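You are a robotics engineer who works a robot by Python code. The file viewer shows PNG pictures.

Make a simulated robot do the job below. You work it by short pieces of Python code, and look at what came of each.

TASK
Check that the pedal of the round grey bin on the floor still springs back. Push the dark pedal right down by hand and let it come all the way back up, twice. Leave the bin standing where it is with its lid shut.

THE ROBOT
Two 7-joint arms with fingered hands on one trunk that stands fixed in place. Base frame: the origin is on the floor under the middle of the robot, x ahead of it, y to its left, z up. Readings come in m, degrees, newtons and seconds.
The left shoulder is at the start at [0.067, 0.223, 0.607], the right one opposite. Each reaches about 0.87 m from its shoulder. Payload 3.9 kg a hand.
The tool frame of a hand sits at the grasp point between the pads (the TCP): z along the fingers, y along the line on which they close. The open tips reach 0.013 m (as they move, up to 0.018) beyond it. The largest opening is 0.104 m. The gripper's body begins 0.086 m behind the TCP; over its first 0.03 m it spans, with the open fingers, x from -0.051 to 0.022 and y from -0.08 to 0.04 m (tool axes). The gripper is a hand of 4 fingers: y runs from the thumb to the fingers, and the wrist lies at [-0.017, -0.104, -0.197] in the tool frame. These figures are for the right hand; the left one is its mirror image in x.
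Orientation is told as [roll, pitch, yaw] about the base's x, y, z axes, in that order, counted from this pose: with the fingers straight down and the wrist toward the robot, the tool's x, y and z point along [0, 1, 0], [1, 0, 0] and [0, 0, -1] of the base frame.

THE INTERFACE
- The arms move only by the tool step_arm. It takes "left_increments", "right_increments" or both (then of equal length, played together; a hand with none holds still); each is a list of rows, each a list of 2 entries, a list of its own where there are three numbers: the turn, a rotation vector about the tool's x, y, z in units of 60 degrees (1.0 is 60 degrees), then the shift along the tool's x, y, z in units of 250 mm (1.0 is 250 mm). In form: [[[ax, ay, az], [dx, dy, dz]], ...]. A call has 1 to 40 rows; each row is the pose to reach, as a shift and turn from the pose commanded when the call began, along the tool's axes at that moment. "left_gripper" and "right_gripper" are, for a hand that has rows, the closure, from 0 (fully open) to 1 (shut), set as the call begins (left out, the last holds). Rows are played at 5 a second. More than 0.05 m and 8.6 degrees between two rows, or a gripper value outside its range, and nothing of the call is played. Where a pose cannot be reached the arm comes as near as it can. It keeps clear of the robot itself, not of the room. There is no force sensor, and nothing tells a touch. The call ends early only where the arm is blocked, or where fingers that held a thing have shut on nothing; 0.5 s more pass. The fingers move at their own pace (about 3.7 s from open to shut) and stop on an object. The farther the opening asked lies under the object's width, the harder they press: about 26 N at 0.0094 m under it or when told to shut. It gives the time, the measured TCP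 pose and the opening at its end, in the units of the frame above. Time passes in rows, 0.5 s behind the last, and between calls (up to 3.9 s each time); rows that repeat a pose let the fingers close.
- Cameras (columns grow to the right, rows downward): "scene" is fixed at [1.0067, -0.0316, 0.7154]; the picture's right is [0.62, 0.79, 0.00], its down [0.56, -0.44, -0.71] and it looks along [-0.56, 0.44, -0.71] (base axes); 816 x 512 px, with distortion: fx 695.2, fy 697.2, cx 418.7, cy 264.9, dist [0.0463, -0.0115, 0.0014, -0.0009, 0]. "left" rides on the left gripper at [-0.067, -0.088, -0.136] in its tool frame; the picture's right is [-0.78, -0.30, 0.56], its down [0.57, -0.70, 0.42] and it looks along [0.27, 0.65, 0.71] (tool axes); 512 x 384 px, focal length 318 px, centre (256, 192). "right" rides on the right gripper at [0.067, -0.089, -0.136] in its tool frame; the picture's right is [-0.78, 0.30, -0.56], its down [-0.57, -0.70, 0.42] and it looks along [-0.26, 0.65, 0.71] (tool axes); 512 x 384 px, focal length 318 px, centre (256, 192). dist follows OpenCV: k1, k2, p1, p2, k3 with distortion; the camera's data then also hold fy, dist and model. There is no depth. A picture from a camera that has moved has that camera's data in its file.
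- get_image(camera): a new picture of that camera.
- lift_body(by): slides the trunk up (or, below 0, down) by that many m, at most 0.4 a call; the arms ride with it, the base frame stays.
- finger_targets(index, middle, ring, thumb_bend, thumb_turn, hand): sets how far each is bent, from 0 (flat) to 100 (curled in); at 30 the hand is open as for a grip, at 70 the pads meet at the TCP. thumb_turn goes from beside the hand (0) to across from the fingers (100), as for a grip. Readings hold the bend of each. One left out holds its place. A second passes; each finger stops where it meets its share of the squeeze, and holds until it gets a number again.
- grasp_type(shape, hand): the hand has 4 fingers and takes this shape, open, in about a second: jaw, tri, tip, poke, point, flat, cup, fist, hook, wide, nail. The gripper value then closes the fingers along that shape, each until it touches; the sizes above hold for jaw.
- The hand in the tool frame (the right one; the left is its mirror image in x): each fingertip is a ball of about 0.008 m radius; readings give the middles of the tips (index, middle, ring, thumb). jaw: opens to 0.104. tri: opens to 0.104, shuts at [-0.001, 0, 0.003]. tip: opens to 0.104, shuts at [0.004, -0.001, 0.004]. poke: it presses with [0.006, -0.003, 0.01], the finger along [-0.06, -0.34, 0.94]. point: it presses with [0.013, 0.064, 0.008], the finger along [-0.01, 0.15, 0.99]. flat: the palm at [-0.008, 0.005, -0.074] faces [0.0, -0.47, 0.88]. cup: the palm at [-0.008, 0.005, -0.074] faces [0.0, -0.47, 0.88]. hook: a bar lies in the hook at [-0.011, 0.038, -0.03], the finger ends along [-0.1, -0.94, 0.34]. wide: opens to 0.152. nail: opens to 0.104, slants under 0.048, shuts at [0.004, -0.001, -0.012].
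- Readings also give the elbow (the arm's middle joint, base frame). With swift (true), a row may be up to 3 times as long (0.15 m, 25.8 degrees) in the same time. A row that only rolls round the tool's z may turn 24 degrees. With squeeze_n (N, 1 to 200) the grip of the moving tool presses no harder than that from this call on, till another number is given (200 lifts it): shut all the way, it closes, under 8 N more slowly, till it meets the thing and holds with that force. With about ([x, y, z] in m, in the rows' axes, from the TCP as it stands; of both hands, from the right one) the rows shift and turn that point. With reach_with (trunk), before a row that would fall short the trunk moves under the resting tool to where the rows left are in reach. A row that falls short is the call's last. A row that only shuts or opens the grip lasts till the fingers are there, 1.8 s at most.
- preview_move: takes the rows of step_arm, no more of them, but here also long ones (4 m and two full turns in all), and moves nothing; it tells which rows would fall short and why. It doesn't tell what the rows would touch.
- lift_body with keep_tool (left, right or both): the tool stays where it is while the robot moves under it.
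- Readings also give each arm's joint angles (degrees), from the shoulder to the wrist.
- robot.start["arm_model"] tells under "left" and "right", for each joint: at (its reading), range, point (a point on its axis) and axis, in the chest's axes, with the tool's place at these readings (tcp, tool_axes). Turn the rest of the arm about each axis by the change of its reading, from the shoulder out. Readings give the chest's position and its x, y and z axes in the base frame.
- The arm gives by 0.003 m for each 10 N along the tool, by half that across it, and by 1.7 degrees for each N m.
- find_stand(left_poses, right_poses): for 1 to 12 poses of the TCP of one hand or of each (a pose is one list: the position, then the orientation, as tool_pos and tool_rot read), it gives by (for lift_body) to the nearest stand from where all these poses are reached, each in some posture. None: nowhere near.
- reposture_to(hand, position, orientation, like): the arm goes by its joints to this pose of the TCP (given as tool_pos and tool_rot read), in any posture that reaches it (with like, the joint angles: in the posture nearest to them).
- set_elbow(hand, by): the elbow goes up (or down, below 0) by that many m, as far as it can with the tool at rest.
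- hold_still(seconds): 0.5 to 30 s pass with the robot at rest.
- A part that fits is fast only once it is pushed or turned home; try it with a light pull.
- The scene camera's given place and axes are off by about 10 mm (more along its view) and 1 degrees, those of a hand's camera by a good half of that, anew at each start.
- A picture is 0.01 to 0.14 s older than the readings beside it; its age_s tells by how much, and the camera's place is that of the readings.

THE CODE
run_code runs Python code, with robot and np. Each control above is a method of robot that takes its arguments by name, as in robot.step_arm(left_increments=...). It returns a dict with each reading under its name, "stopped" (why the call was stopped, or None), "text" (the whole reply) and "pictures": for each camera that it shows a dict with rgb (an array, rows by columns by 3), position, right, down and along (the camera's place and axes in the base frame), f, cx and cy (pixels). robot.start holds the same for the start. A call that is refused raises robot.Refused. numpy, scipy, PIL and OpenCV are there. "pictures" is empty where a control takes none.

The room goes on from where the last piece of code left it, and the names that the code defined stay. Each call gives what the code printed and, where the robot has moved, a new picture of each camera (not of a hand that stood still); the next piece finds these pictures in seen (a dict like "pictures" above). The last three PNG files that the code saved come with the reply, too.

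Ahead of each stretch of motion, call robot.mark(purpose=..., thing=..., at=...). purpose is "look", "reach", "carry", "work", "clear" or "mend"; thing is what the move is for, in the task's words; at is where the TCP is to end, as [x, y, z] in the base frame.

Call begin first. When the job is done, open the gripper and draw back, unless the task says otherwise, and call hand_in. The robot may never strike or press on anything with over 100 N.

Request:
begin()

```text
The code runs in /workdir/runs/start0.
time: 0.0
left_tool_pos: [0.4625, 0.4045, 0.283]
left_tool_rot: [0.0, 0.0, -0.1]
left_width: 0.1034
left_shape: jaw
left_bend: [30.0, 30.0, 30.0, 30.0, 98.0]
left_fingertips: [[-0.0119, 0.0594, 0.0028], [0.0109, 0.0597, 0.0037], [0.0354, 0.0605, 0.0003], [-0.0005, -0.06, 0.0015]]
left_joint angles: [-8.2, 19.0, 16.1, 125.0, 26.4, -83.2, -3.6]
left_elbow: [0.0542, 0.327, 0.3347]
right_tool_pos: [0.6066, 0.0132, 0.3152]
right_tool_rot: [0.1, 0.1, 0.0]
right_width: 0.1039
right_shape: jaw
right_bend: [30.0, 30.0, 30.0, 30.0, 98.0]
right_fingertips: [[0.0115, 0.0598, 0.0035], [-0.0115, 0.0602, 0.0034], [-0.0344, 0.0591, 0.0005], [0.0002, -0.0595, 0.0003]]
right_joint angles: [64.5, 35.1, -60.0, 87.1, -140.3, 75.5, -116.7]
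right_elbow: [0.35, -0.3128, 0.5298]
trunk travel left (down, up): [-0.059, 0.881]
chest position: [0.0008, 0.0008, 0.6072]
chest axes: [[1.0, 0.0004, -0.0001], [-0.0004, 1.0, -0.0001], [0.0001, 0.0001, 1.0]]
at 0 s; pictures: scene, right, left
```

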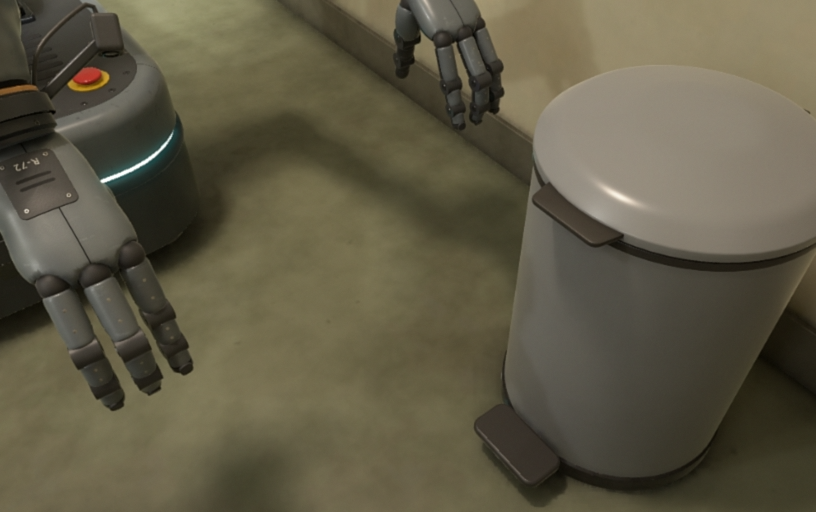

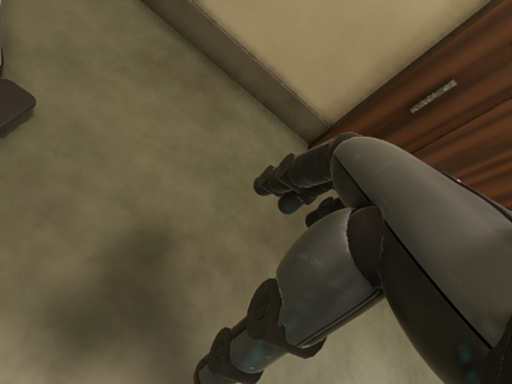

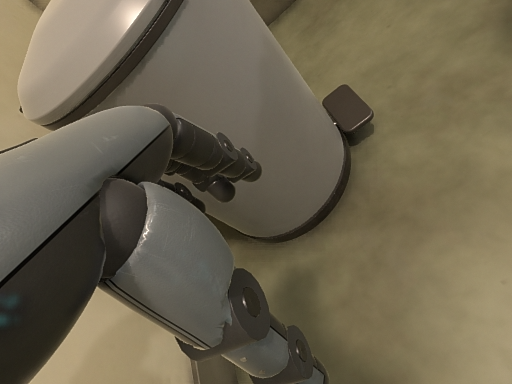

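```python
from PIL import Image
import cv2
P=robot.start['pictures']
for k,p in P.items():
    print(k,{a:(np.round(b,4).tolist() if a not in('model',) else b) for a,b in p.items() if a!='rgb'})
print(robot.start['arm_model'])
def crop(p,box,s,name):
    im=Image.fromarray(p['rgb']).crop(box); im=im.resize((im.width*s,im.height*s),Image.BICUBIC)
    a=np.asarray(im).astype(float)/255; a=(a**0.6*255).astype(np.uint8)
    Image.fromarray(a).save(name)
crop(P['scene'],(455,385,595,505),7,'a.png')
crop(P['left'],(300,70,400,160),9,'b.png')
crop(P['right'],(0,60,80,150),9,'c.png')
```

```text
scene {'position': [1.0067, -0.0316, 0.7154], 'right': [0.6163, 0.7875, 0.0], 'down': [0.556, -0.4351, -0.7082], 'along': [-0.5577, 0.4365, -0.706], 'f': 695.2, 'cx': 418.7, 'cy': 264.9, 'fy': 697.2, 'dist': [0.0463, -0.0115, 0.0014, -0.0009, 0.0], 'model': 'radial', 'age_s': 0.08}
right {'position': [0.5174, 0.0811, 0.4524], 'right': [0.2985, -0.7749, 0.5571], 'down': [-0.7007, -0.5742, -0.4234], 'along': [0.6481, -0.264, -0.7144], 'f': 317.7, 'cx': 256.0, 'cy': 192.0, 'age_s': 0.09}
left {'position': [0.3728, 0.3379, 0.4195], 'right': [-0.2949, -0.7766, -0.5568], 'down': [-0.7015, 0.5716, -0.4256], 'along': [0.6488, 0.2651, -0.7134], 'f': 317.7, 'cx': 256.0, 'cy': 192.0, 'age_s': 0.084}
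{'left': {'at': [-8.24, 18.99, 16.08, 124.97, 26.44, -83.23, -3.63], 'range': [[-66.0, 170.0], [-23.0, 147.0], [-147.0, 147.0], [2.0, 144.0], [-164.0, 164.0], [-115.0, 115.0], [-172.0, 172.0]], 'point': [[0.0699, 0.1535, 0.0001], [0.067, 0.2229, 0.0003], [0.0545, 0.2509, -0.0809], [0.0539, 0.3252, -0.2715], [0.1608, 0.3451, -0.2403], [0.3575, 0.4212, -0.1262], [0.3906, 0.4212, -0.1701]], 'axis': [[0.0, -0.9553, -0.2956], [0.9897, 0.0424, -0.1368], [0.1431, -0.3225, 0.9357], [0.2699, -0.8969, -0.3504], [-0.8624, -0.0632, -0.5023], [0.0509, -0.998, 0.0382], [-0.6019, -0.0002, 0.7985]], 'slides': [False, False, False, False, False, False, False], 'tcp': [0.462, 0.4045, -0.3227], 'tool_axes': [[-0.0004, 1.0, -0.0001], [1.0, 0.0004, 0.0002], [0.0002, -0.0001, -1.0]]}, 'right': {'at': [64.54, 35.07, -60.05, 87.05, -140.29, 75.49, -116.74], 'range': [[-66.0, 170.0], [-23.0, 147.0], [-147.0, 147.0], [2.0, 144.0], [-164.0, 164.0], [-115.0, 115.0], [-172.0, 172.0]], 'point': [[0.0699, -0.1536, 0.0001], [0.0885, -0.2196, 0.0113], [0.163, -0.2556, -0.0148], [0.3505, -0.313, -0.0732], [0.4297, -0.2324, -0.0754], [0.5013, -0.0043, -0.0941], [0.5344, -0.0043, -0.138]], 'axis': [[0.0, -0.9554, 0.2954], [-0.4297, -0.2667, -0.8627], [0.8593, -0.4142, -0.3], [0.2339, -0.2034, 0.9508], [0.4984, 0.8647, 0.0623], [-0.7132, 0.4499, -0.5375], [0.602, 0.0004, -0.7985]], 'slides': [False, False, False, False, False, False, False], 'tcp': [0.6058, 0.0126, -0.2906], 'tool_axes': [[-0.0003, 1.0, 0.0002], [1.0, 0.0003, 0.0002], [0.0002, 0.0002, -1.0]]}}
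at 0 s; pictures: a.png, b.png, c.png
```

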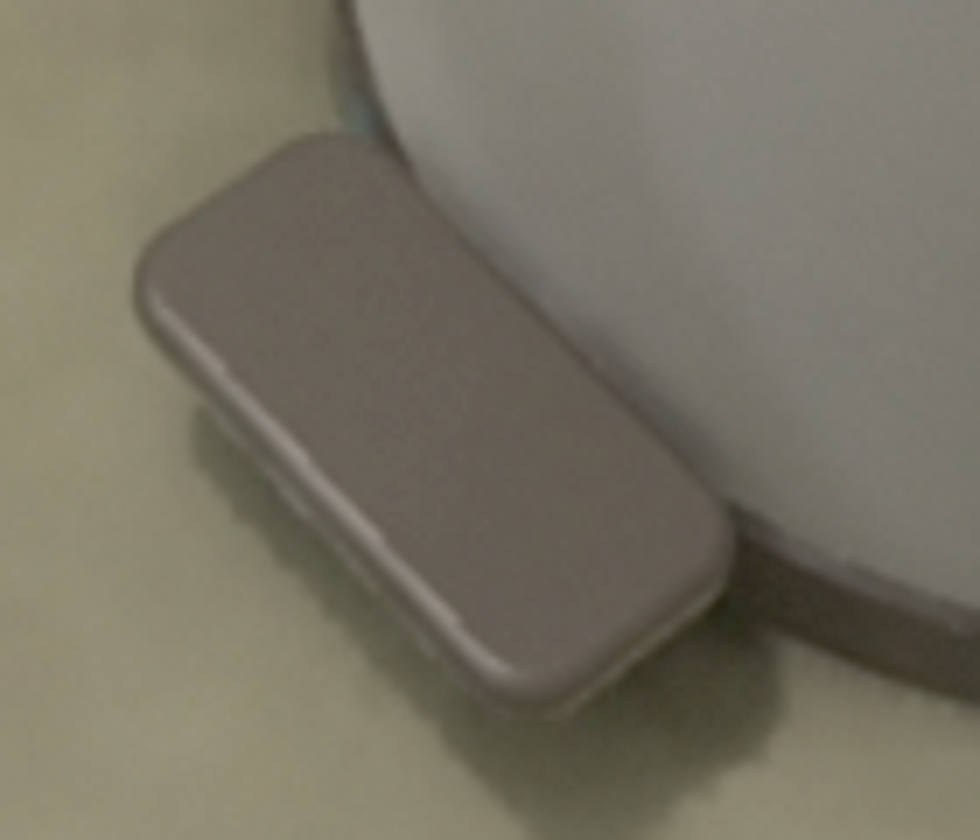

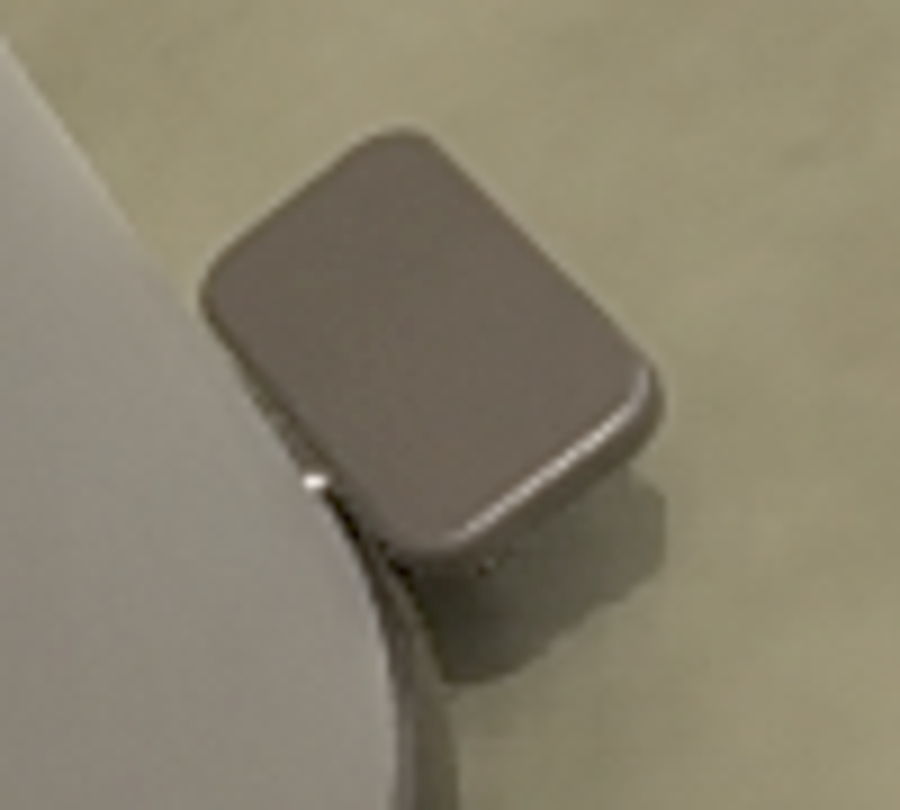

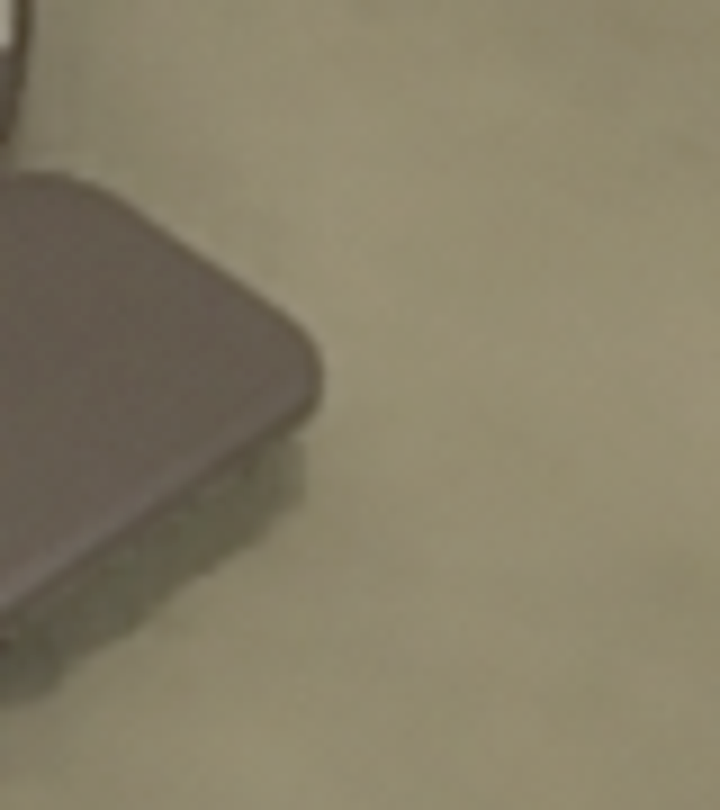

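```python
def ray(p,uv):
    K=np.array([[p['f'],0,p['cx']],[0,p.get('fy',p['f']),p['cy']],[0,0,1.]])
    d=np.array(p.get('dist',[0]*5),float)
    x,y=cv2.undistortPoints(np.array([[uv]],float),K,d)[0,0]
    v=x*np.array(p['right'])+y*np.array(p['down'])+np.array(p['along'])
    return np.array(p['position']),v/np.linalg.norm(v)
def proj(p,X):
    K=np.array([[p['f'],0,p['cx']],[0,p.get('fy',p['f']),p['cy']],[0,0,1.]])
    d=np.array(p.get('dist',[0]*5),float)
    R=np.array([p['right'],p['down'],p['along']])
    Y=(np.atleast_2d(X)-np.array(p['position']))@R.T
    return cv2.projectPoints(Y,np.zeros(3),np.zeros(3),K,d)[0][:,0]
def tri(rs):
    A=np.zeros((3,3));b=np.zeros(3)
    for o,v in rs:
        M=np.eye(3)-np.outer(v,v);A+=M;b+=M@o
    X=np.linalg.solve(A,b)
    return X,[round(float(np.linalg.norm(np.cross(X-o,v))),4) for o,v in rs]
def onz(p,uv,z):
    o,v=ray(p,uv);return o+v*(z-o[2])/v[2]
S=lambda u,v:ray(P['scene'],(455+u/7-.5,385+v/7-.5))
L=lambda u,v:ray(P['left'],(300+u/9-.5,70+v/9-.5))
Rr=lambda u,v:ray(P['right'],(u/9-.5,60+v/9-.5))
np.set_printoptions(precision=4,suppress=True)
print('bn',tri([S(335,105),L(415,575)]))
print('fn',tri([S(120,275),L(668,385)]))
print('ff',tri([S(525,715),L(400,105),Rr(350,365)]),tri([L(400,105),Rr(350,365)]))
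print('bf',tri([S(755,540),L(185,290),Rr(45,150)]),tri([L(185,290),Rr(45,150)]))
for uv in [(565,476),(600,487),(640,490),(680,480),(705,458)]: print(onz(P['scene'],uv,0))
for uv in [(351,165),(343,197),(320,225),(290,239),(265,241)]: print(onz(P['left'],uv,0))
crop(P['scene'],(480,40,816,320),3,'a.png')
crop(P['left'],(0,0,512,384),2,'b.png')
crop(P['scene'],(0,0,816,512),2,'c.png')
```

```text
bn (array([0.7054, 0.3162, 0.0461]), [0.0074, 0.0074])
fn (array([0.7068, 0.268 , 0.0456]), [0.0078, 0.0078])
ff (array([0.7969, 0.2665, 0.0423]), [0.0093, 0.0067, 0.0061]) (array([0.7857, 0.2609, 0.0515]), [0.002, 0.002])
bf (array([0.7983, 0.315 , 0.0393]), [0.0091, 0.0062, 0.0049]) (array([0.7895, 0.3089, 0.0458]), [0.0011, 0.0011])
[0.803  0.3346 0.    ]
[0.8355 0.3554 0.    ]
[ 0.8644  0.3873 -0.    ]
[0.8836 0.4315 0.    ]
[0.8841 0.476  0.    ]
[0.6812 0.3301 0.    ]
[0.6406 0.3674 0.    ]
[0.6219 0.4189 0.    ]
[0.6305 0.4717 0.    ]
[ 0.6537  0.5127 -0.    ]
at 0 s; pictures: a.png, b.png, c.png
```

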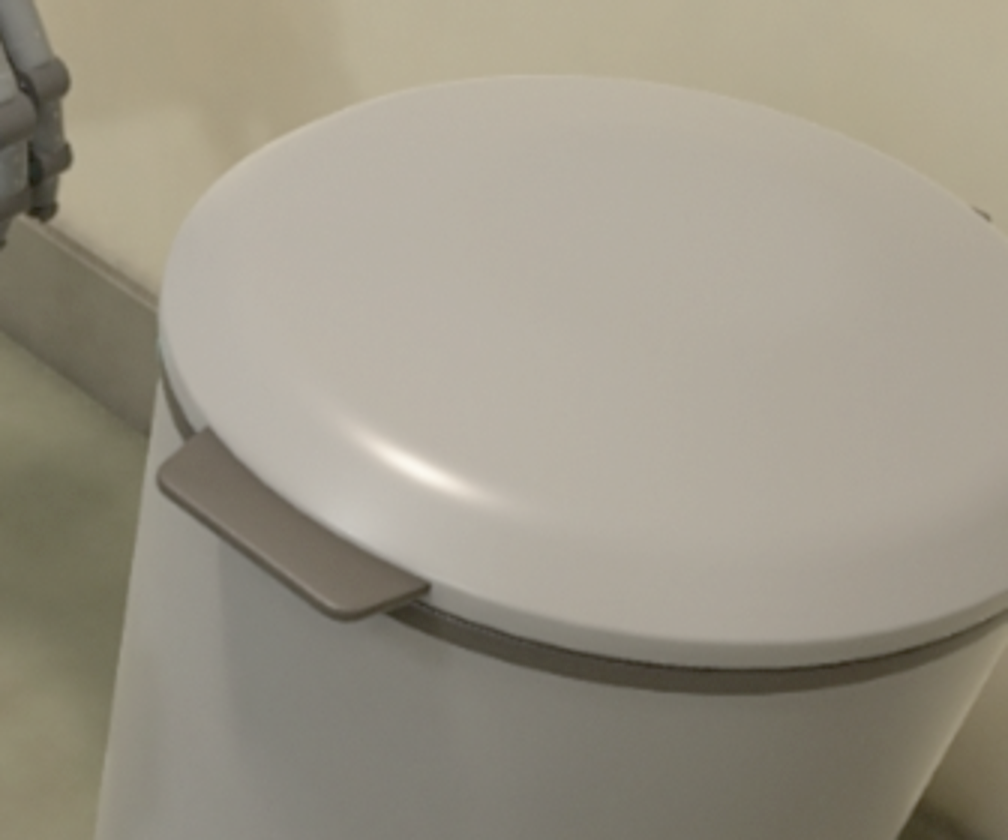

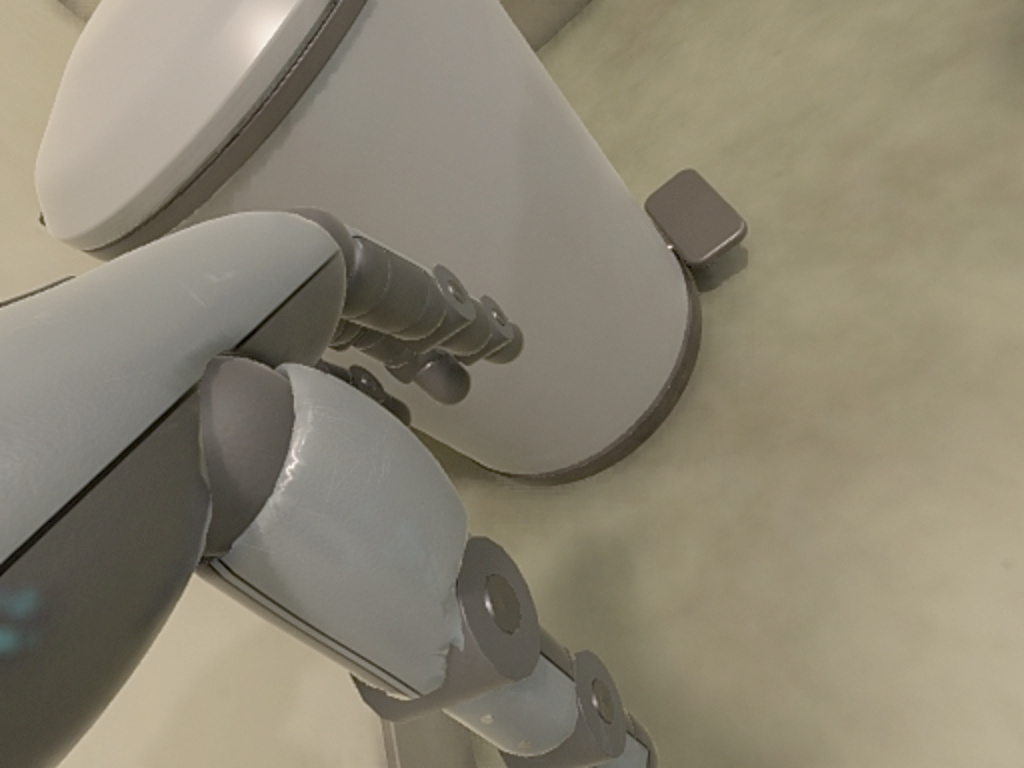

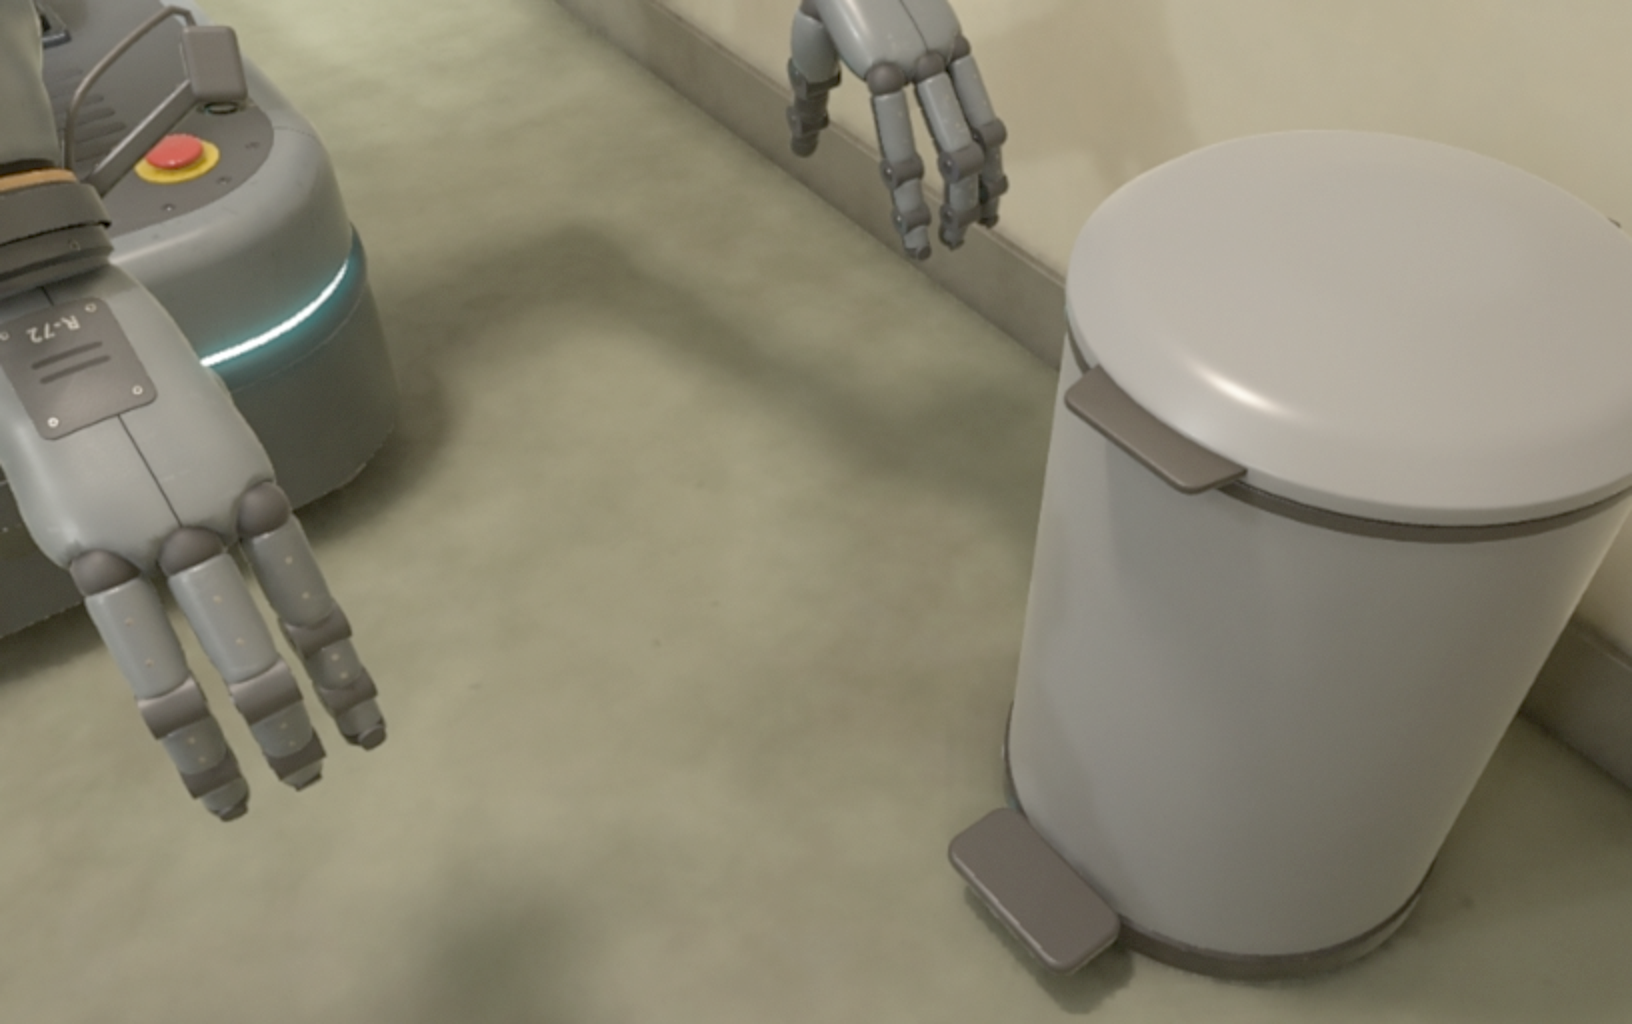

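```python
from scipy.spatial.transform import Rotation as Rot
from scipy.optimize import least_squares
R0=np.array([[0,1,0],[1,0,0],[0,0,-1.]]).T
def Rof(rpy): return Rot.from_euler('xyz',rpy,degrees=True).as_matrix()@R0
def rpyof(R): return Rot.from_matrix(R@R0.T).as_euler('xyz',degrees=True)
st=robot.start
print(list(st.keys()))
def tips(r,h): return np.array(r[h+'_tool_pos'])+np.array(r[h+'_fingertips'])@Rof(r[h+'_tool_rot']).T
tl,tr=tips(st,'left'),tips(st,'right')
print(proj(P['scene'],tl),proj(P['scene'],tr))
print(proj(P['left'],tl),proj(P['right'],tr))
crop(P['scene'],(380,40,520,140),7,'a.png')
crop(P['scene'],(80,330,220,430),7,'b.png')
```

```text
['stopped', 'text', 'time', 'left_tool_pos', 'left_tool_rot', 'left_width', 'left_shape', 'left_bend', 'left_fingertips', 'left_joint angles', 'left_elbow', 'right_tool_pos', 'right_tool_rot', 'right_width', 'right_shape', 'right_bend', 'right_fingertips', 'right_joint angles', 'right_elbow', 'trunk travel left (down, up)', 'chest position', 'chest axes', 'pictures', 'arm_model']
[[450.7778 131.4447]
 [466.704  125.006 ]
 [483.9005 115.1007]
 [394.1968  81.9694]] [[186.8245 366.5787]
 [155.8867 383.5858]
 [121.52   397.5175]
 [107.2507 275.7293]]
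[[242.722  170.7484]
 [217.8638 190.6724]
 [188.3773 207.8157]
 [295.1415 369.8904]] [[270.5994 173.4042]
 [296.3368 192.7142]
 [322.9999 210.9212]
 [220.2612 371.0418]]
at 0 s; pictures: a.png, b.png
```

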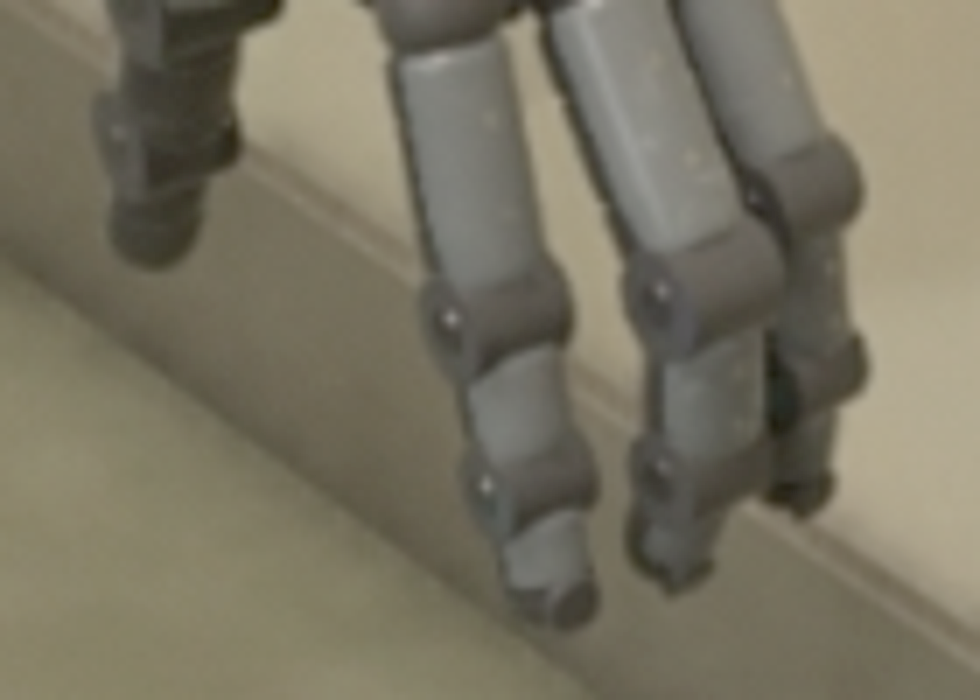

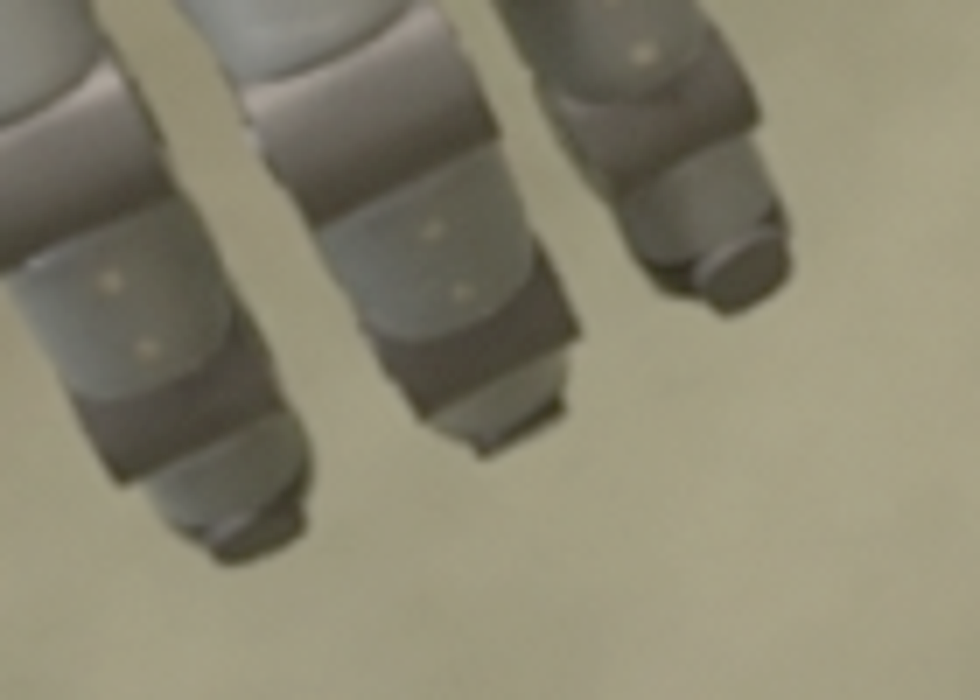

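```python
def adj(p,d):
    q=dict(p); R=Rot.from_rotvec(d[3:]).as_matrix()
    q['position']=np.array(p['position'])+d[:3]
    for k in('right','down','along'): q[k]=R@np.array(p[k])
    return q
s7=lambda u,v:(455+u/7-.5,385+v/7-.5)
l9=lambda u,v:(300+u/9-.5,70+v/9-.5)
r9=lambda u,v:(u/9-.5,60+v/9-.5)
obsS=np.array([s7(335,105),s7(122,270),s7(525,712),s7(755,540)])
obsL=np.array([l9(415,570),l9(668,385),l9(400,105),l9(185,290)])
obsR=np.array([r9(350,362),r9(45,150)])
tipobs=np.array([(457.8,122.1),(474.9,115.9),(493.4,106.4),(401.2,71.2),(179.5,360.6),(148,379.5),(111.6,396.6)])
baseS=[(565,476),(600,488),(640,490),(680,480),(705,458)]
baseL=[(351,165),(343,197),(320,224),(290,239),(270,242)]
def corners(x):
    cx,cy,z,a,w,d=x
    u=np.array([np.cos(a),np.sin(a),0]);v=np.array([-np.sin(a),np.cos(a),0]);c=np.array([cx,cy,z])
    return np.array([c-u*w/2+v*d/2,c-u*w/2-v*d/2,c+u*w/2-v*d/2,c+u*w/2+v*d/2])
def res(x):
    s,l,r=adj(P['scene'],x[:6]),adj(P['left'],x[6:12]),adj(P['right'],x[12:18])
    C=corners(x[18:24]);bx,by,br=x[24:27]
    e=[(proj(s,C)-obsS).ravel(),(proj(l,C)-obsL).ravel(),(proj(r,C[2:])-obsR).ravel(),(proj(s,np.vstack([tl,tr]))-tipobs).ravel()/1.5]
    e.append([(np.hypot(*(onz(s,uv,0)[:2]-[bx,by]))-br)/.003 for uv in baseS])
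    e.append([(np.hypot(*(onz(l,uv,0)[:2]-[bx,by]))-br)/.003 for uv in baseL])
    e.append((proj(l,tl[1])[0]-[222,189])/2.5); e.append((proj(r,tr[1])[0]-[291,201])/5)
    e+= [x[:3]/.008,x[3:6]/.015,x[6:9]/.004,x[9:12]/.008,x[12:15]/.004,x[15:18]/.008]
    return np.concatenate(e)
x0=np.r_[np.zeros(18),.75,.29,.045,0,.09,.048,.755,.44,.13]
f=least_squares(res,x0);x=f.x
print(x[:18].reshape(3,6),x[18:24],x[24:],f.cost);print(np.round(f.fun,1))
print(np.sqrt(np.diag(np.linalg.inv(f.jac.T@f.jac)))[18:])
dS=x[:6];SC=adj(P['scene'],dS);LC=adj(P['left'],x[6:12]);X=x
# lid rim and tab
rim=[(480+u/3,40+v/3) for u,v in [(165,380),(190,430),(430,600),(520,635),(650,660),(780,667),(900,650),(1000,610)]]
for z in(.33,.35,.36,.37,.38,.39,.41):
    pts=np.array([onz(SC,uv,z) for uv in rim])
    g=least_squares(lambda c:np.hypot(*(pts[:,:2]-c[:2]).T)-c[2],[.75,.44,.13])
    print(z,g.x,[onz(SC,(480+u/3,40+v/3),z) for u,v in[(152,478),(342,620)]])
for uv in [(280,2),(400,87),(528,183),(765,360),(815,394)]: print('wall',onz(SC,uv,0))
```

```text
Traceback (most recent call last):
  File "code4", line 30, in <module>
    f=least_squares(res,x0);x=f.x
  File "code4", line 23, in res
    e=[(proj(s,C)-obsS).ravel(),(proj(l,C)-obsL).ravel(),(proj(r,C[2:])-obsR).ravel(),(proj(s,np.vstack([tl,tr]))-tipobs).ravel()/1.5]
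                                                                                       ~~~~~~~~~~~~~~~~~~~~~~~~~~^~~~~~~
ValueError: operands could not be broadcast together with shapes (8,2) (7,2)
at 0 s; pictures: none, as the robot has not moved
```

```python
tr=tr[:3]
f=least_squares(res,x0);x=f.x
print(x[:18].reshape(3,6),x[18:24],x[24:],f.cost);print(np.round(f.fun,1))
print(np.sqrt(np.diag(np.linalg.inv(f.jac.T@f.jac)))[18:])
dS=x[:6];SC=adj(P['scene'],dS);LC=adj(P['left'],x[6:12]);X=x
rim=[(480+u/3,40+v/3) for u,v in [(165,380),(190,430),(430,600),(520,635),(650,660),(780,667),(900,650),(1000,610)]]
for z in(.33,.35,.36,.37,.38,.39,.41):
    pts=np.array([onz(SC,uv,z) for uv in rim])
    g=least_squares(lambda c:np.hypot(*(pts[:,:2]-c[:2]).T)-c[2],[.75,.44,.13])
    print(z,g.x,[onz(SC,(480+u/3,40+v/3),z) for u,v in[(152,478),(342,620)]])
for uv in [(280,2),(400,87),(528,183),(765,360),(815,394)]: print('wall',onz(SC,uv,0))
```

```text
[[-0.0057  0.014  -0.0159 -0.0112  0.0024  0.0161]
 [ 0.0017  0.0024 -0.001   0.0078 -0.002   0.0047]
 [ 0.0018  0.0012  0.0038  0.0039 -0.0045  0.0025]] [ 0.7499  0.2923  0.0453 -0.0048  0.0915  0.0466] [0.7493 0.4418 0.1238] 13.807848454428743
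[ 0.7  0.9 -1.2 -0.4 -0.   0.3  0.3 -0.7  0.2 -0.2 -0.4  0.4 -0.1  1.
  0.1 -1.1  0.1 -0.2 -0.1 -0.   0.3  0.  -0.1 -0.2 -0.5 -0.7 -0.2  0.4
  0.6  1.4 -0.   0.4  0.3 -1.6 -0.2 -0.4 -0.5  0.3  0.5 -0.1  0.7  0.3
 -0.5 -0.4  0.3 -0.1  0.6 -0.3 -0.7  1.7 -2.  -0.7  0.2  1.1  0.4  0.6
 -0.3  1.  -0.2  0.6  0.5  0.3  1.   0.5 -0.6  0.3]
[0.0018 0.0021 0.0028 0.0098 0.0011 0.0008 0.0022 0.003  0.0019]
0.33 [0.7403 0.4657 0.1316] [array([0.702 , 0.3196, 0.33  ]), array([0.7725, 0.3187, 0.33  ])]
0.35 [0.7544 0.4395 0.1245] [array([0.7182, 0.3013, 0.35  ]), array([0.7849, 0.3005, 0.35  ])]
0.36 [0.7615 0.4264 0.1209] [array([0.7263, 0.2922, 0.36  ]), array([0.791 , 0.2914, 0.36  ])]
0.37 [0.7685 0.4134 0.1173] [array([0.7344, 0.283 , 0.37  ]), array([0.7972, 0.2823, 0.37  ])]
0.38 [0.7756 0.4003 0.1138] [array([0.7425, 0.2739, 0.38  ]), array([0.8034, 0.2732, 0.38  ])]
0.39 [0.7827 0.3872 0.1102] [array([0.7506, 0.2648, 0.39  ]), array([0.8096, 0.2641, 0.39  ])]
0.41 [0.7968 0.361  0.1031] [array([0.7668, 0.2465, 0.41  ]), array([0.822 , 0.2459, 0.41  ])]
wall [-0.4122  0.6516  0.    ]
wall [0.0433 0.654  0.    ]
wall [0.4029 0.6454 0.    ]
wall [0.8341 0.6341 0.    ]
wall [ 0.8977  0.6364 -0.    ]
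at 0 s; pictures: none, as the robot has not moved
```

```python
AM=st['arm_model']['left']
def fk(q):
    R=np.eye(3);t=np.zeros(3);pts=[]
    for i in range(7):
        p=np.array(AM['point'][i]);a=np.array(AM['axis'][i]);a=a/np.linalg.norm(a)
        pts.append(R@p+t)
        Ri=Rot.from_rotvec(a*np.radians(q[i]-AM['at'][i])).as_matrix()
        t=R@(p-Ri@p)+t;R=R@Ri
    return R@np.array(AM['tcp'])+t,R@np.array(AM['tool_axes']).T,np.array(pts)
lo,hi=np.array(AM['range']).T
def ik(p,R,cz,q0=None):
    q0=np.array(AM['at']) if q0 is None else q0
    def e(q):
        a,b,_=fk(q);return np.r_[(a+[0,0,cz]-p)*1000,Rot.from_matrix(b@R.T).as_rotvec()*300,(q-q0)*.003]
    g=least_squares(e,q0,bounds=(lo,hi));return g.x,np.linalg.norm(g.fun[:6])
BIN=np.array([.749,.442]);BR=.122
shapes={'point':(np.array([-.013,.064,.008]),),'poke':(np.array([-.006,-.003,.01]),)}
body=np.array([[a,b,c] for a in(-.028,.051) for b in np.linspace(-.052,.042,5) for c in(-.129,-.07,-.012)])
def Rm(yaw,pitch,roll): return Rof([roll,pitch,yaw])
for sh,cands in(('point',[(45,0,0),(45,10,0),(40,10,8),(35,10,12),(35,15,12),(30,10,15),(30,20,15)]),('poke',[(30,-20,20),(20,-20,30),(45,-20,10),(10,-20,35)])):
  for c in cands:
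    R=Rm(*c);tip=np.array([.735,.286,.008]);p=tip-R@shapes[sh][0]
    B=p+body@R.T
    cl=(np.hypot(*(B[:,:2]-BIN).T)-BR).min()
    q,e=ik(p,R,.552)
    fs=robot.find_stand(left_poses=[list(p)+list(rpyof(R))])
    print(sh,c,'clear %.3f zmin %.3f'%(cl,B[:,2].min()),np.round(q),'err %.1f'%e,fs['text'][:150])
```

```text
point (45, 0, 0) clear 0.025 zmin 0.028 [ 37.   6. -22.  34. -18. -54.  82.] err 0.0 by: None
point (45, 10, 0) clear 0.002 zmin 0.032 [ 42.   7. -18.  31.  -4. -57.  70.] err 0.0 by: None
point (40, 10, 8) clear 0.004 zmin 0.029 [ 50.   8. -34.  21.   8. -57.  67.] err 0.0 by: None
point (35, 10, 12) clear 0.007 zmin 0.028 [ 51.   9. -41.  19.  13. -56.  62.] err 0.0 by: None
point (35, 15, 12) clear -0.002 zmin 0.030 [  65.   14. -113.   21.   89.  -50.   65.] err 1.6 by: None
point (30, 10, 15) clear 0.005 zmin 0.027 [ 50.   8. -38.  20.   9. -56.  56.] err 0.0 by: None
point (30, 20, 15) clear -0.005 zmin 0.030 [  65.   15. -109.   21.   89.  -52.   54.] err 11.5 by: None
poke (30, -20, 20) clear -0.019 zmin 0.004 [  59.    8. -147.   19.   62.  -46.  112.] err 20.9 by: None
poke (20, -20, 30) clear -0.011 zmin -0.001 [  58.    7. -147.   18.   56.  -47.  105.] err 24.7 by: None
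poke (45, -20, 10) clear -0.021 zmin 0.008 [  60.    7. -147.   20.   69.  -49.  121.] err 24.6 by: None
poke (10, -20, 35) clear -0.004 zmin -0.004 [  56.    8. -147.   17.   47.  -45.  104.] err 18.3 by: None
at 0 s; pictures: scene
```

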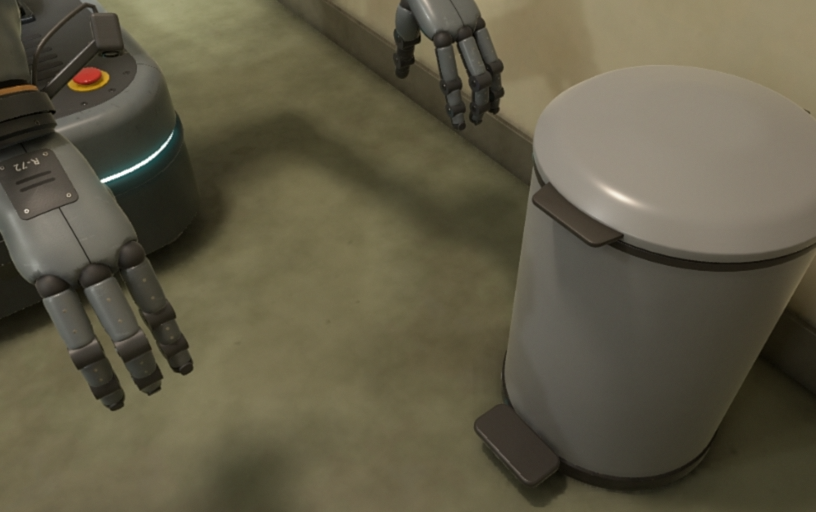

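```python
def rows_to(p0,Ra,poses):
    return [[(Rot.from_matrix(Ra.T@R).as_rotvec()/np.radians(60)).tolist(),(Ra.T@(p-p0)/.25).tolist()] for p,R in poses]
p0=np.array(st['left_tool_pos']);Ra=Rof(st['left_tool_rot'])
TP=shapes['point'][0]
for c in [(45,0,0),(35,0,5),(30,-10,10),(45,-10,0)]:
  for z in(.08,.045,.03,.015):
    R=Rm(*c);p=np.array([.735,.286,z])-R@TP
    fs=robot.find_stand(left_poses=[list(p)+list(rpyof(R))])
    print(c,z,fs['text'])
R=Rm(45,0,0)
r=robot.preview_move(left_increments=rows_to(p0,Ra,[(np.array([.735,.286,z])-R@TP,R) for z in(.15,.1,.07,.045,.03,.015,.008)]))
print(r['text'])
```

```text
(45, 0, 0) 0.08 by: None
(45, 0, 0) 0.045 by: None
(45, 0, 0) 0.03 by: None
(45, 0, 0) 0.015 by: None
(35, 0, 5) 0.08 by: None
(35, 0, 5) 0.045 by: None
(35, 0, 5) 0.03 by: None
(35, 0, 5) 0.015 by: None
(30, -10, 10) 0.08 by: 0.0
(30, -10, 10) 0.045 by: None
(30, -10, 10) 0.03 by: None
(30, -10, 10) 0.015 by: None
(45, -10, 0) 0.08 by: None
(45, -10, 0) 0.045 by: None
(45, -10, 0) 0.03 by: None
(45, -10, 0) 0.015 by: None
left hand would fall short: row 6, 7 (row 6: the arm is stretched; short by 0.013 m and 0.0 degrees; the last pose is in reach with the trunk moved by -0.05 m; with reach_with the robot looks for a place from which the rows are in reach)
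left fingertips at the last pose, as now bent (base frame): [[0.731, 0.284, 0.014], [0.715, 0.301, 0.013], [0.698, 0.318, 0.017], [0.638, 0.208, 0.016]]
at 0 s; pictures: scene
```

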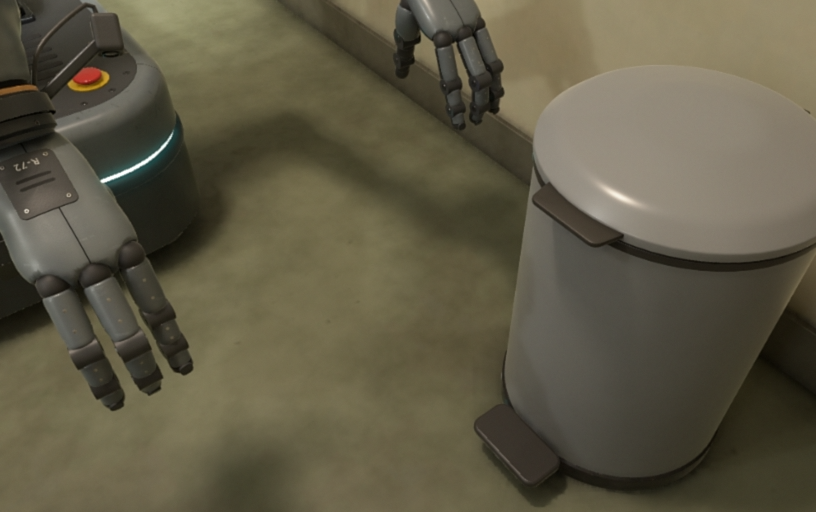

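```python
RP=Rm(47,5,0)
tipA=np.array([.738,.284,.135]);pA=tipA-RP@TP
robot.mark(purpose='reach',thing='dark pedal of the round grey bin',at=pA.tolist())
r=robot.grasp_type(shape='point',hand='left');print(r['text'])
from scipy.spatial.transform import Slerp
p0=np.array(r['left_tool_pos']);Ra=Rof(r['left_tool_rot'])
def path(p0,Ra,pc,p1,Rb,n):
    sl=Slerp([0,1],Rot.from_matrix([Ra,Rb]));out=[]
    for t in np.arange(1,n+1)/n:
        s=min(1,t*t*(3-2*t));out.append(((1-s)**2*p0+2*s*(1-s)*pc+s*s*p1,sl(s).as_matrix()))
    return out
ps=path(p0,Ra,np.array([.55,.25,.22]),pA,RP,14)
bd=np.vstack([body,[[-.013,.072,.0],[-.003,.072,-.02]]])
print([round((np.hypot(*((p+bd@R.T)[:,:2]-BIN).T)-BR).min(),3) for p,R in ps])
print(robot.preview_move(left_increments=rows_to(p0,Ra,ps))['text'])
```

```text
time: 1.6
left_tool_pos: [0.4624, 0.4046, 0.2828]
left_tool_rot: [0.0, 0.0, 0.0]
left_width: 0.0001
left_shape: point
left_bend: [28.0, 98.0, 98.0, 94.0, 83.0]
left_fingertips: [[-0.013, 0.064, -0.0012], [0.01, -0.0074, -0.0528], [0.0307, -0.0094, -0.0588], [-0.0212, 0.0325, -0.0277]]
left_joint angles: [-8.3, 19.0, 16.1, 125.0, 26.4, -83.2, -3.6]
left_elbow: [0.0542, 0.327, 0.3347]
right_tool_pos: [0.6067, 0.0129, 0.3151]
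right_tool_rot: [0.1, 0.1, 0.0]
right_width: 0.1039
right_shape: jaw
right_bend: [30.0, 30.0, 30.0, 30.0, 98.0]
right_fingertips: [[0.0115, 0.0598, 0.0035], [-0.0115, 0.0602, 0.0034], [-0.0344, 0.0591, 0.0005], [0.0002, -0.0595, 0.0003]]
right_joint angles: [64.5, 35.1, -60.1, 87.0, -140.3, 75.5, -116.8]
right_elbow: [0.35, -0.3128, 0.5298]
trunk travel left (down, up): [-0.059, 0.881]
chest position: [0.0008, 0.0008, 0.6072]
chest axes: [[1.0, 0.0, -0.0001], [0.0, 1.0, -0.0001], [0.0001, 0.0001, 1.0]]
[np.float64(0.095), np.float64(0.09), np.float64(0.083), np.float64(0.075), np.float64(0.067), np.float64(0.06), np.float64(0.053), np.float64(0.046), np.float64(0.04), np.float64(0.034), np.float64(0.028), np.float64(0.021), np.float64(0.017), np.float64(0.016)]
every row is in reach
left fingertips at the last pose, as now bent (base frame): [[0.738, 0.284, 0.145], [0.675, 0.252, 0.203], [0.66, 0.264, 0.209], [0.725, 0.258, 0.174]]
at 2 s; pictures: scene, left
```

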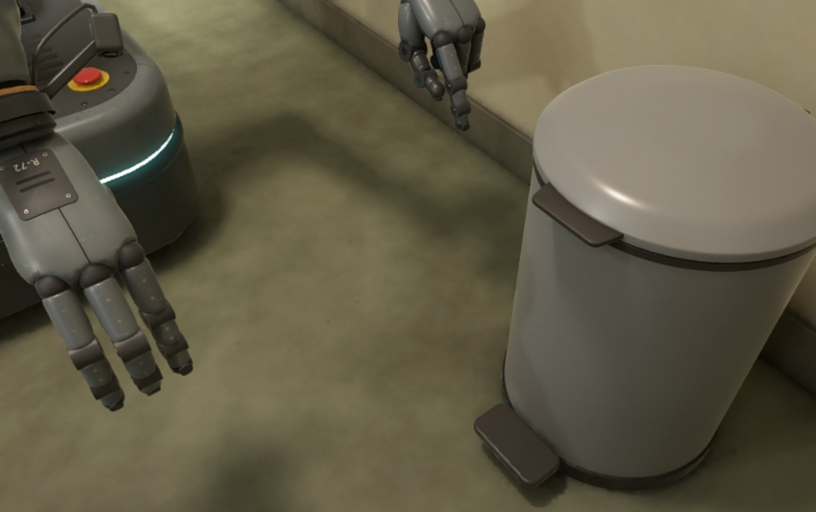

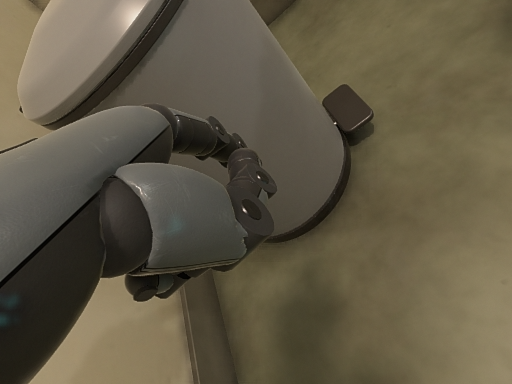

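```python
def brief(r):
    print('t',r['time'],'stopped',r['stopped'],'pos',r['left_tool_pos'],r['left_tool_rot'],'bend',r['left_bend'],'tipc',tips(r,'left')[0],'tool',r['left_fingertips'][0],'q',r['left_joint angles'],'chest',r['chest position'])
r=robot.step_arm(left_increments=rows_to(p0,Ra,ps));brief(r)
if not r['stopped']:
    robot.mark(purpose='reach',thing='dark pedal of the round grey bin',at=(pA-[0,0,.055]).tolist())
    r=robot.lift_body(by=-.055);brief(r);print(r['text'])
```

```text
t 4.9 stopped None pos [0.6836, 0.2467, 0.1491] [0.3, 5.2, 47.0] bend [30.0, 100.0, 100.0, 100.0, 87.0] tipc [0.735  0.2827 0.1439] tool [-0.0131, 0.0616, -0.0005] q [36.2, 12.7, -24.1, 53.9, -4.3, -72.3, 74.6] chest [0.0008, 0.0007, 0.6067]
t 6.2 stopped None pos [0.6847, 0.2471, 0.0953] [0.1, 5.1, 47.0] bend [30.0, 100.0, 100.0, 100.0, 87.0] tipc [0.7362 0.2831 0.0903] tool [-0.0131, 0.0616, -0.0005] q [36.1, 12.5, -23.6, 53.7, -4.7, -72.1, 74.4] chest [-0.0003, 0.0, 0.5527]
time: 6.2
left_tool_pos: [0.6847, 0.2471, 0.0953]
left_tool_rot: [0.1, 5.1, 47.0]
left_width: 0.0958
left_shape: point
left_bend: [30.0, 100.0, 100.0, 100.0, 87.0]
left_fingertips: [[-0.0131, 0.0616, -0.0005], [0.0111, -0.0074, -0.0556], [0.0297, -0.0095, -0.0613], [-0.0188, 0.0297, -0.027]]
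left_joint angles: [36.1, 12.5, -23.6, 53.7, -4.7, -72.1, 74.4]
left_elbow: [0.2738, 0.2528, 0.3399]
right_tool_pos: [0.6059, 0.0124, 0.2617]
right_tool_rot: [0.1, 0.1, 0.0]
right_width: 0.1039
right_shape: jaw
right_bend: [30.0, 30.0, 30.0, 30.0, 98.0]
right_fingertips: [[0.0115, 0.0598, 0.0035], [-0.0115, 0.0602, 0.0034], [-0.035, 0.0603, 0.0], [0.0002, -0.0595, 0.0003]]
right_joint angles: [64.2, 35.0, -59.6, 87.0, -140.5, 75.7, -117.1]
right_elbow: [0.3521, -0.3135, 0.4769]
trunk travel left (down, up): [-0.004, 0.936]
chest position: [-0.0003, 0.0, 0.5527]
chest axes: [[1.0, 0.0, -0.0004], [0.0, 1.0, -0.0001], [0.0004, 0.0001, 1.0]]
at 6 s; pictures: scene, right, left
```

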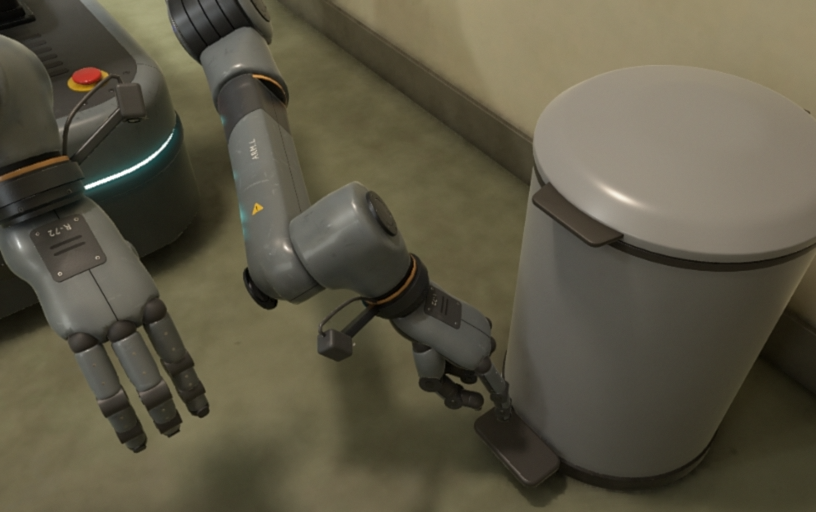

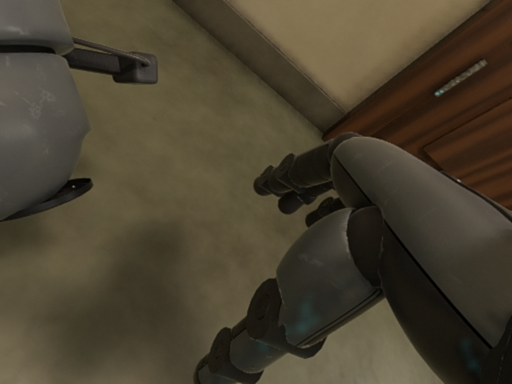

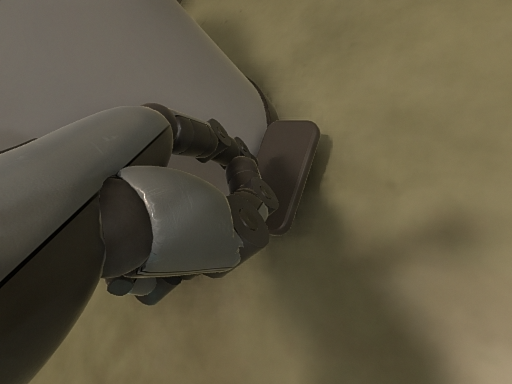

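```python
P1=dict(seen);r1=r
def adjL(p,rr,d):
    T=Rof(rr['left_tool_rot'])@Rof(st['left_tool_rot']).T
    return adj(p,np.r_[T@d[:3],T@d[3:]])
def over(p,cam,pts,box,s,name):
    crop(p,box,s,name);a=np.array(Image.open(name))
    for u,v in proj(cam,pts): cv2.drawMarker(a,(int((u+.5-box[0])*s),int((v+.5-box[1])*s)),(255,0,0),0,14,1)
    Image.fromarray(a).save(name)
C=corners(X[18:24]);t=tips(r,'left')
pts=np.vstack([C,t[0],[t[0][0],t[0][1],.045]])
over(P1['left'],adjL(P1['left'],r,X[6:12]),pts,(220,100,360,260),6,'a.png')
over(P1['scene'],SC,pts,(440,370,580,500),7,'b.png')
```

```text
at 6 s; pictures: a.png, b.png
```

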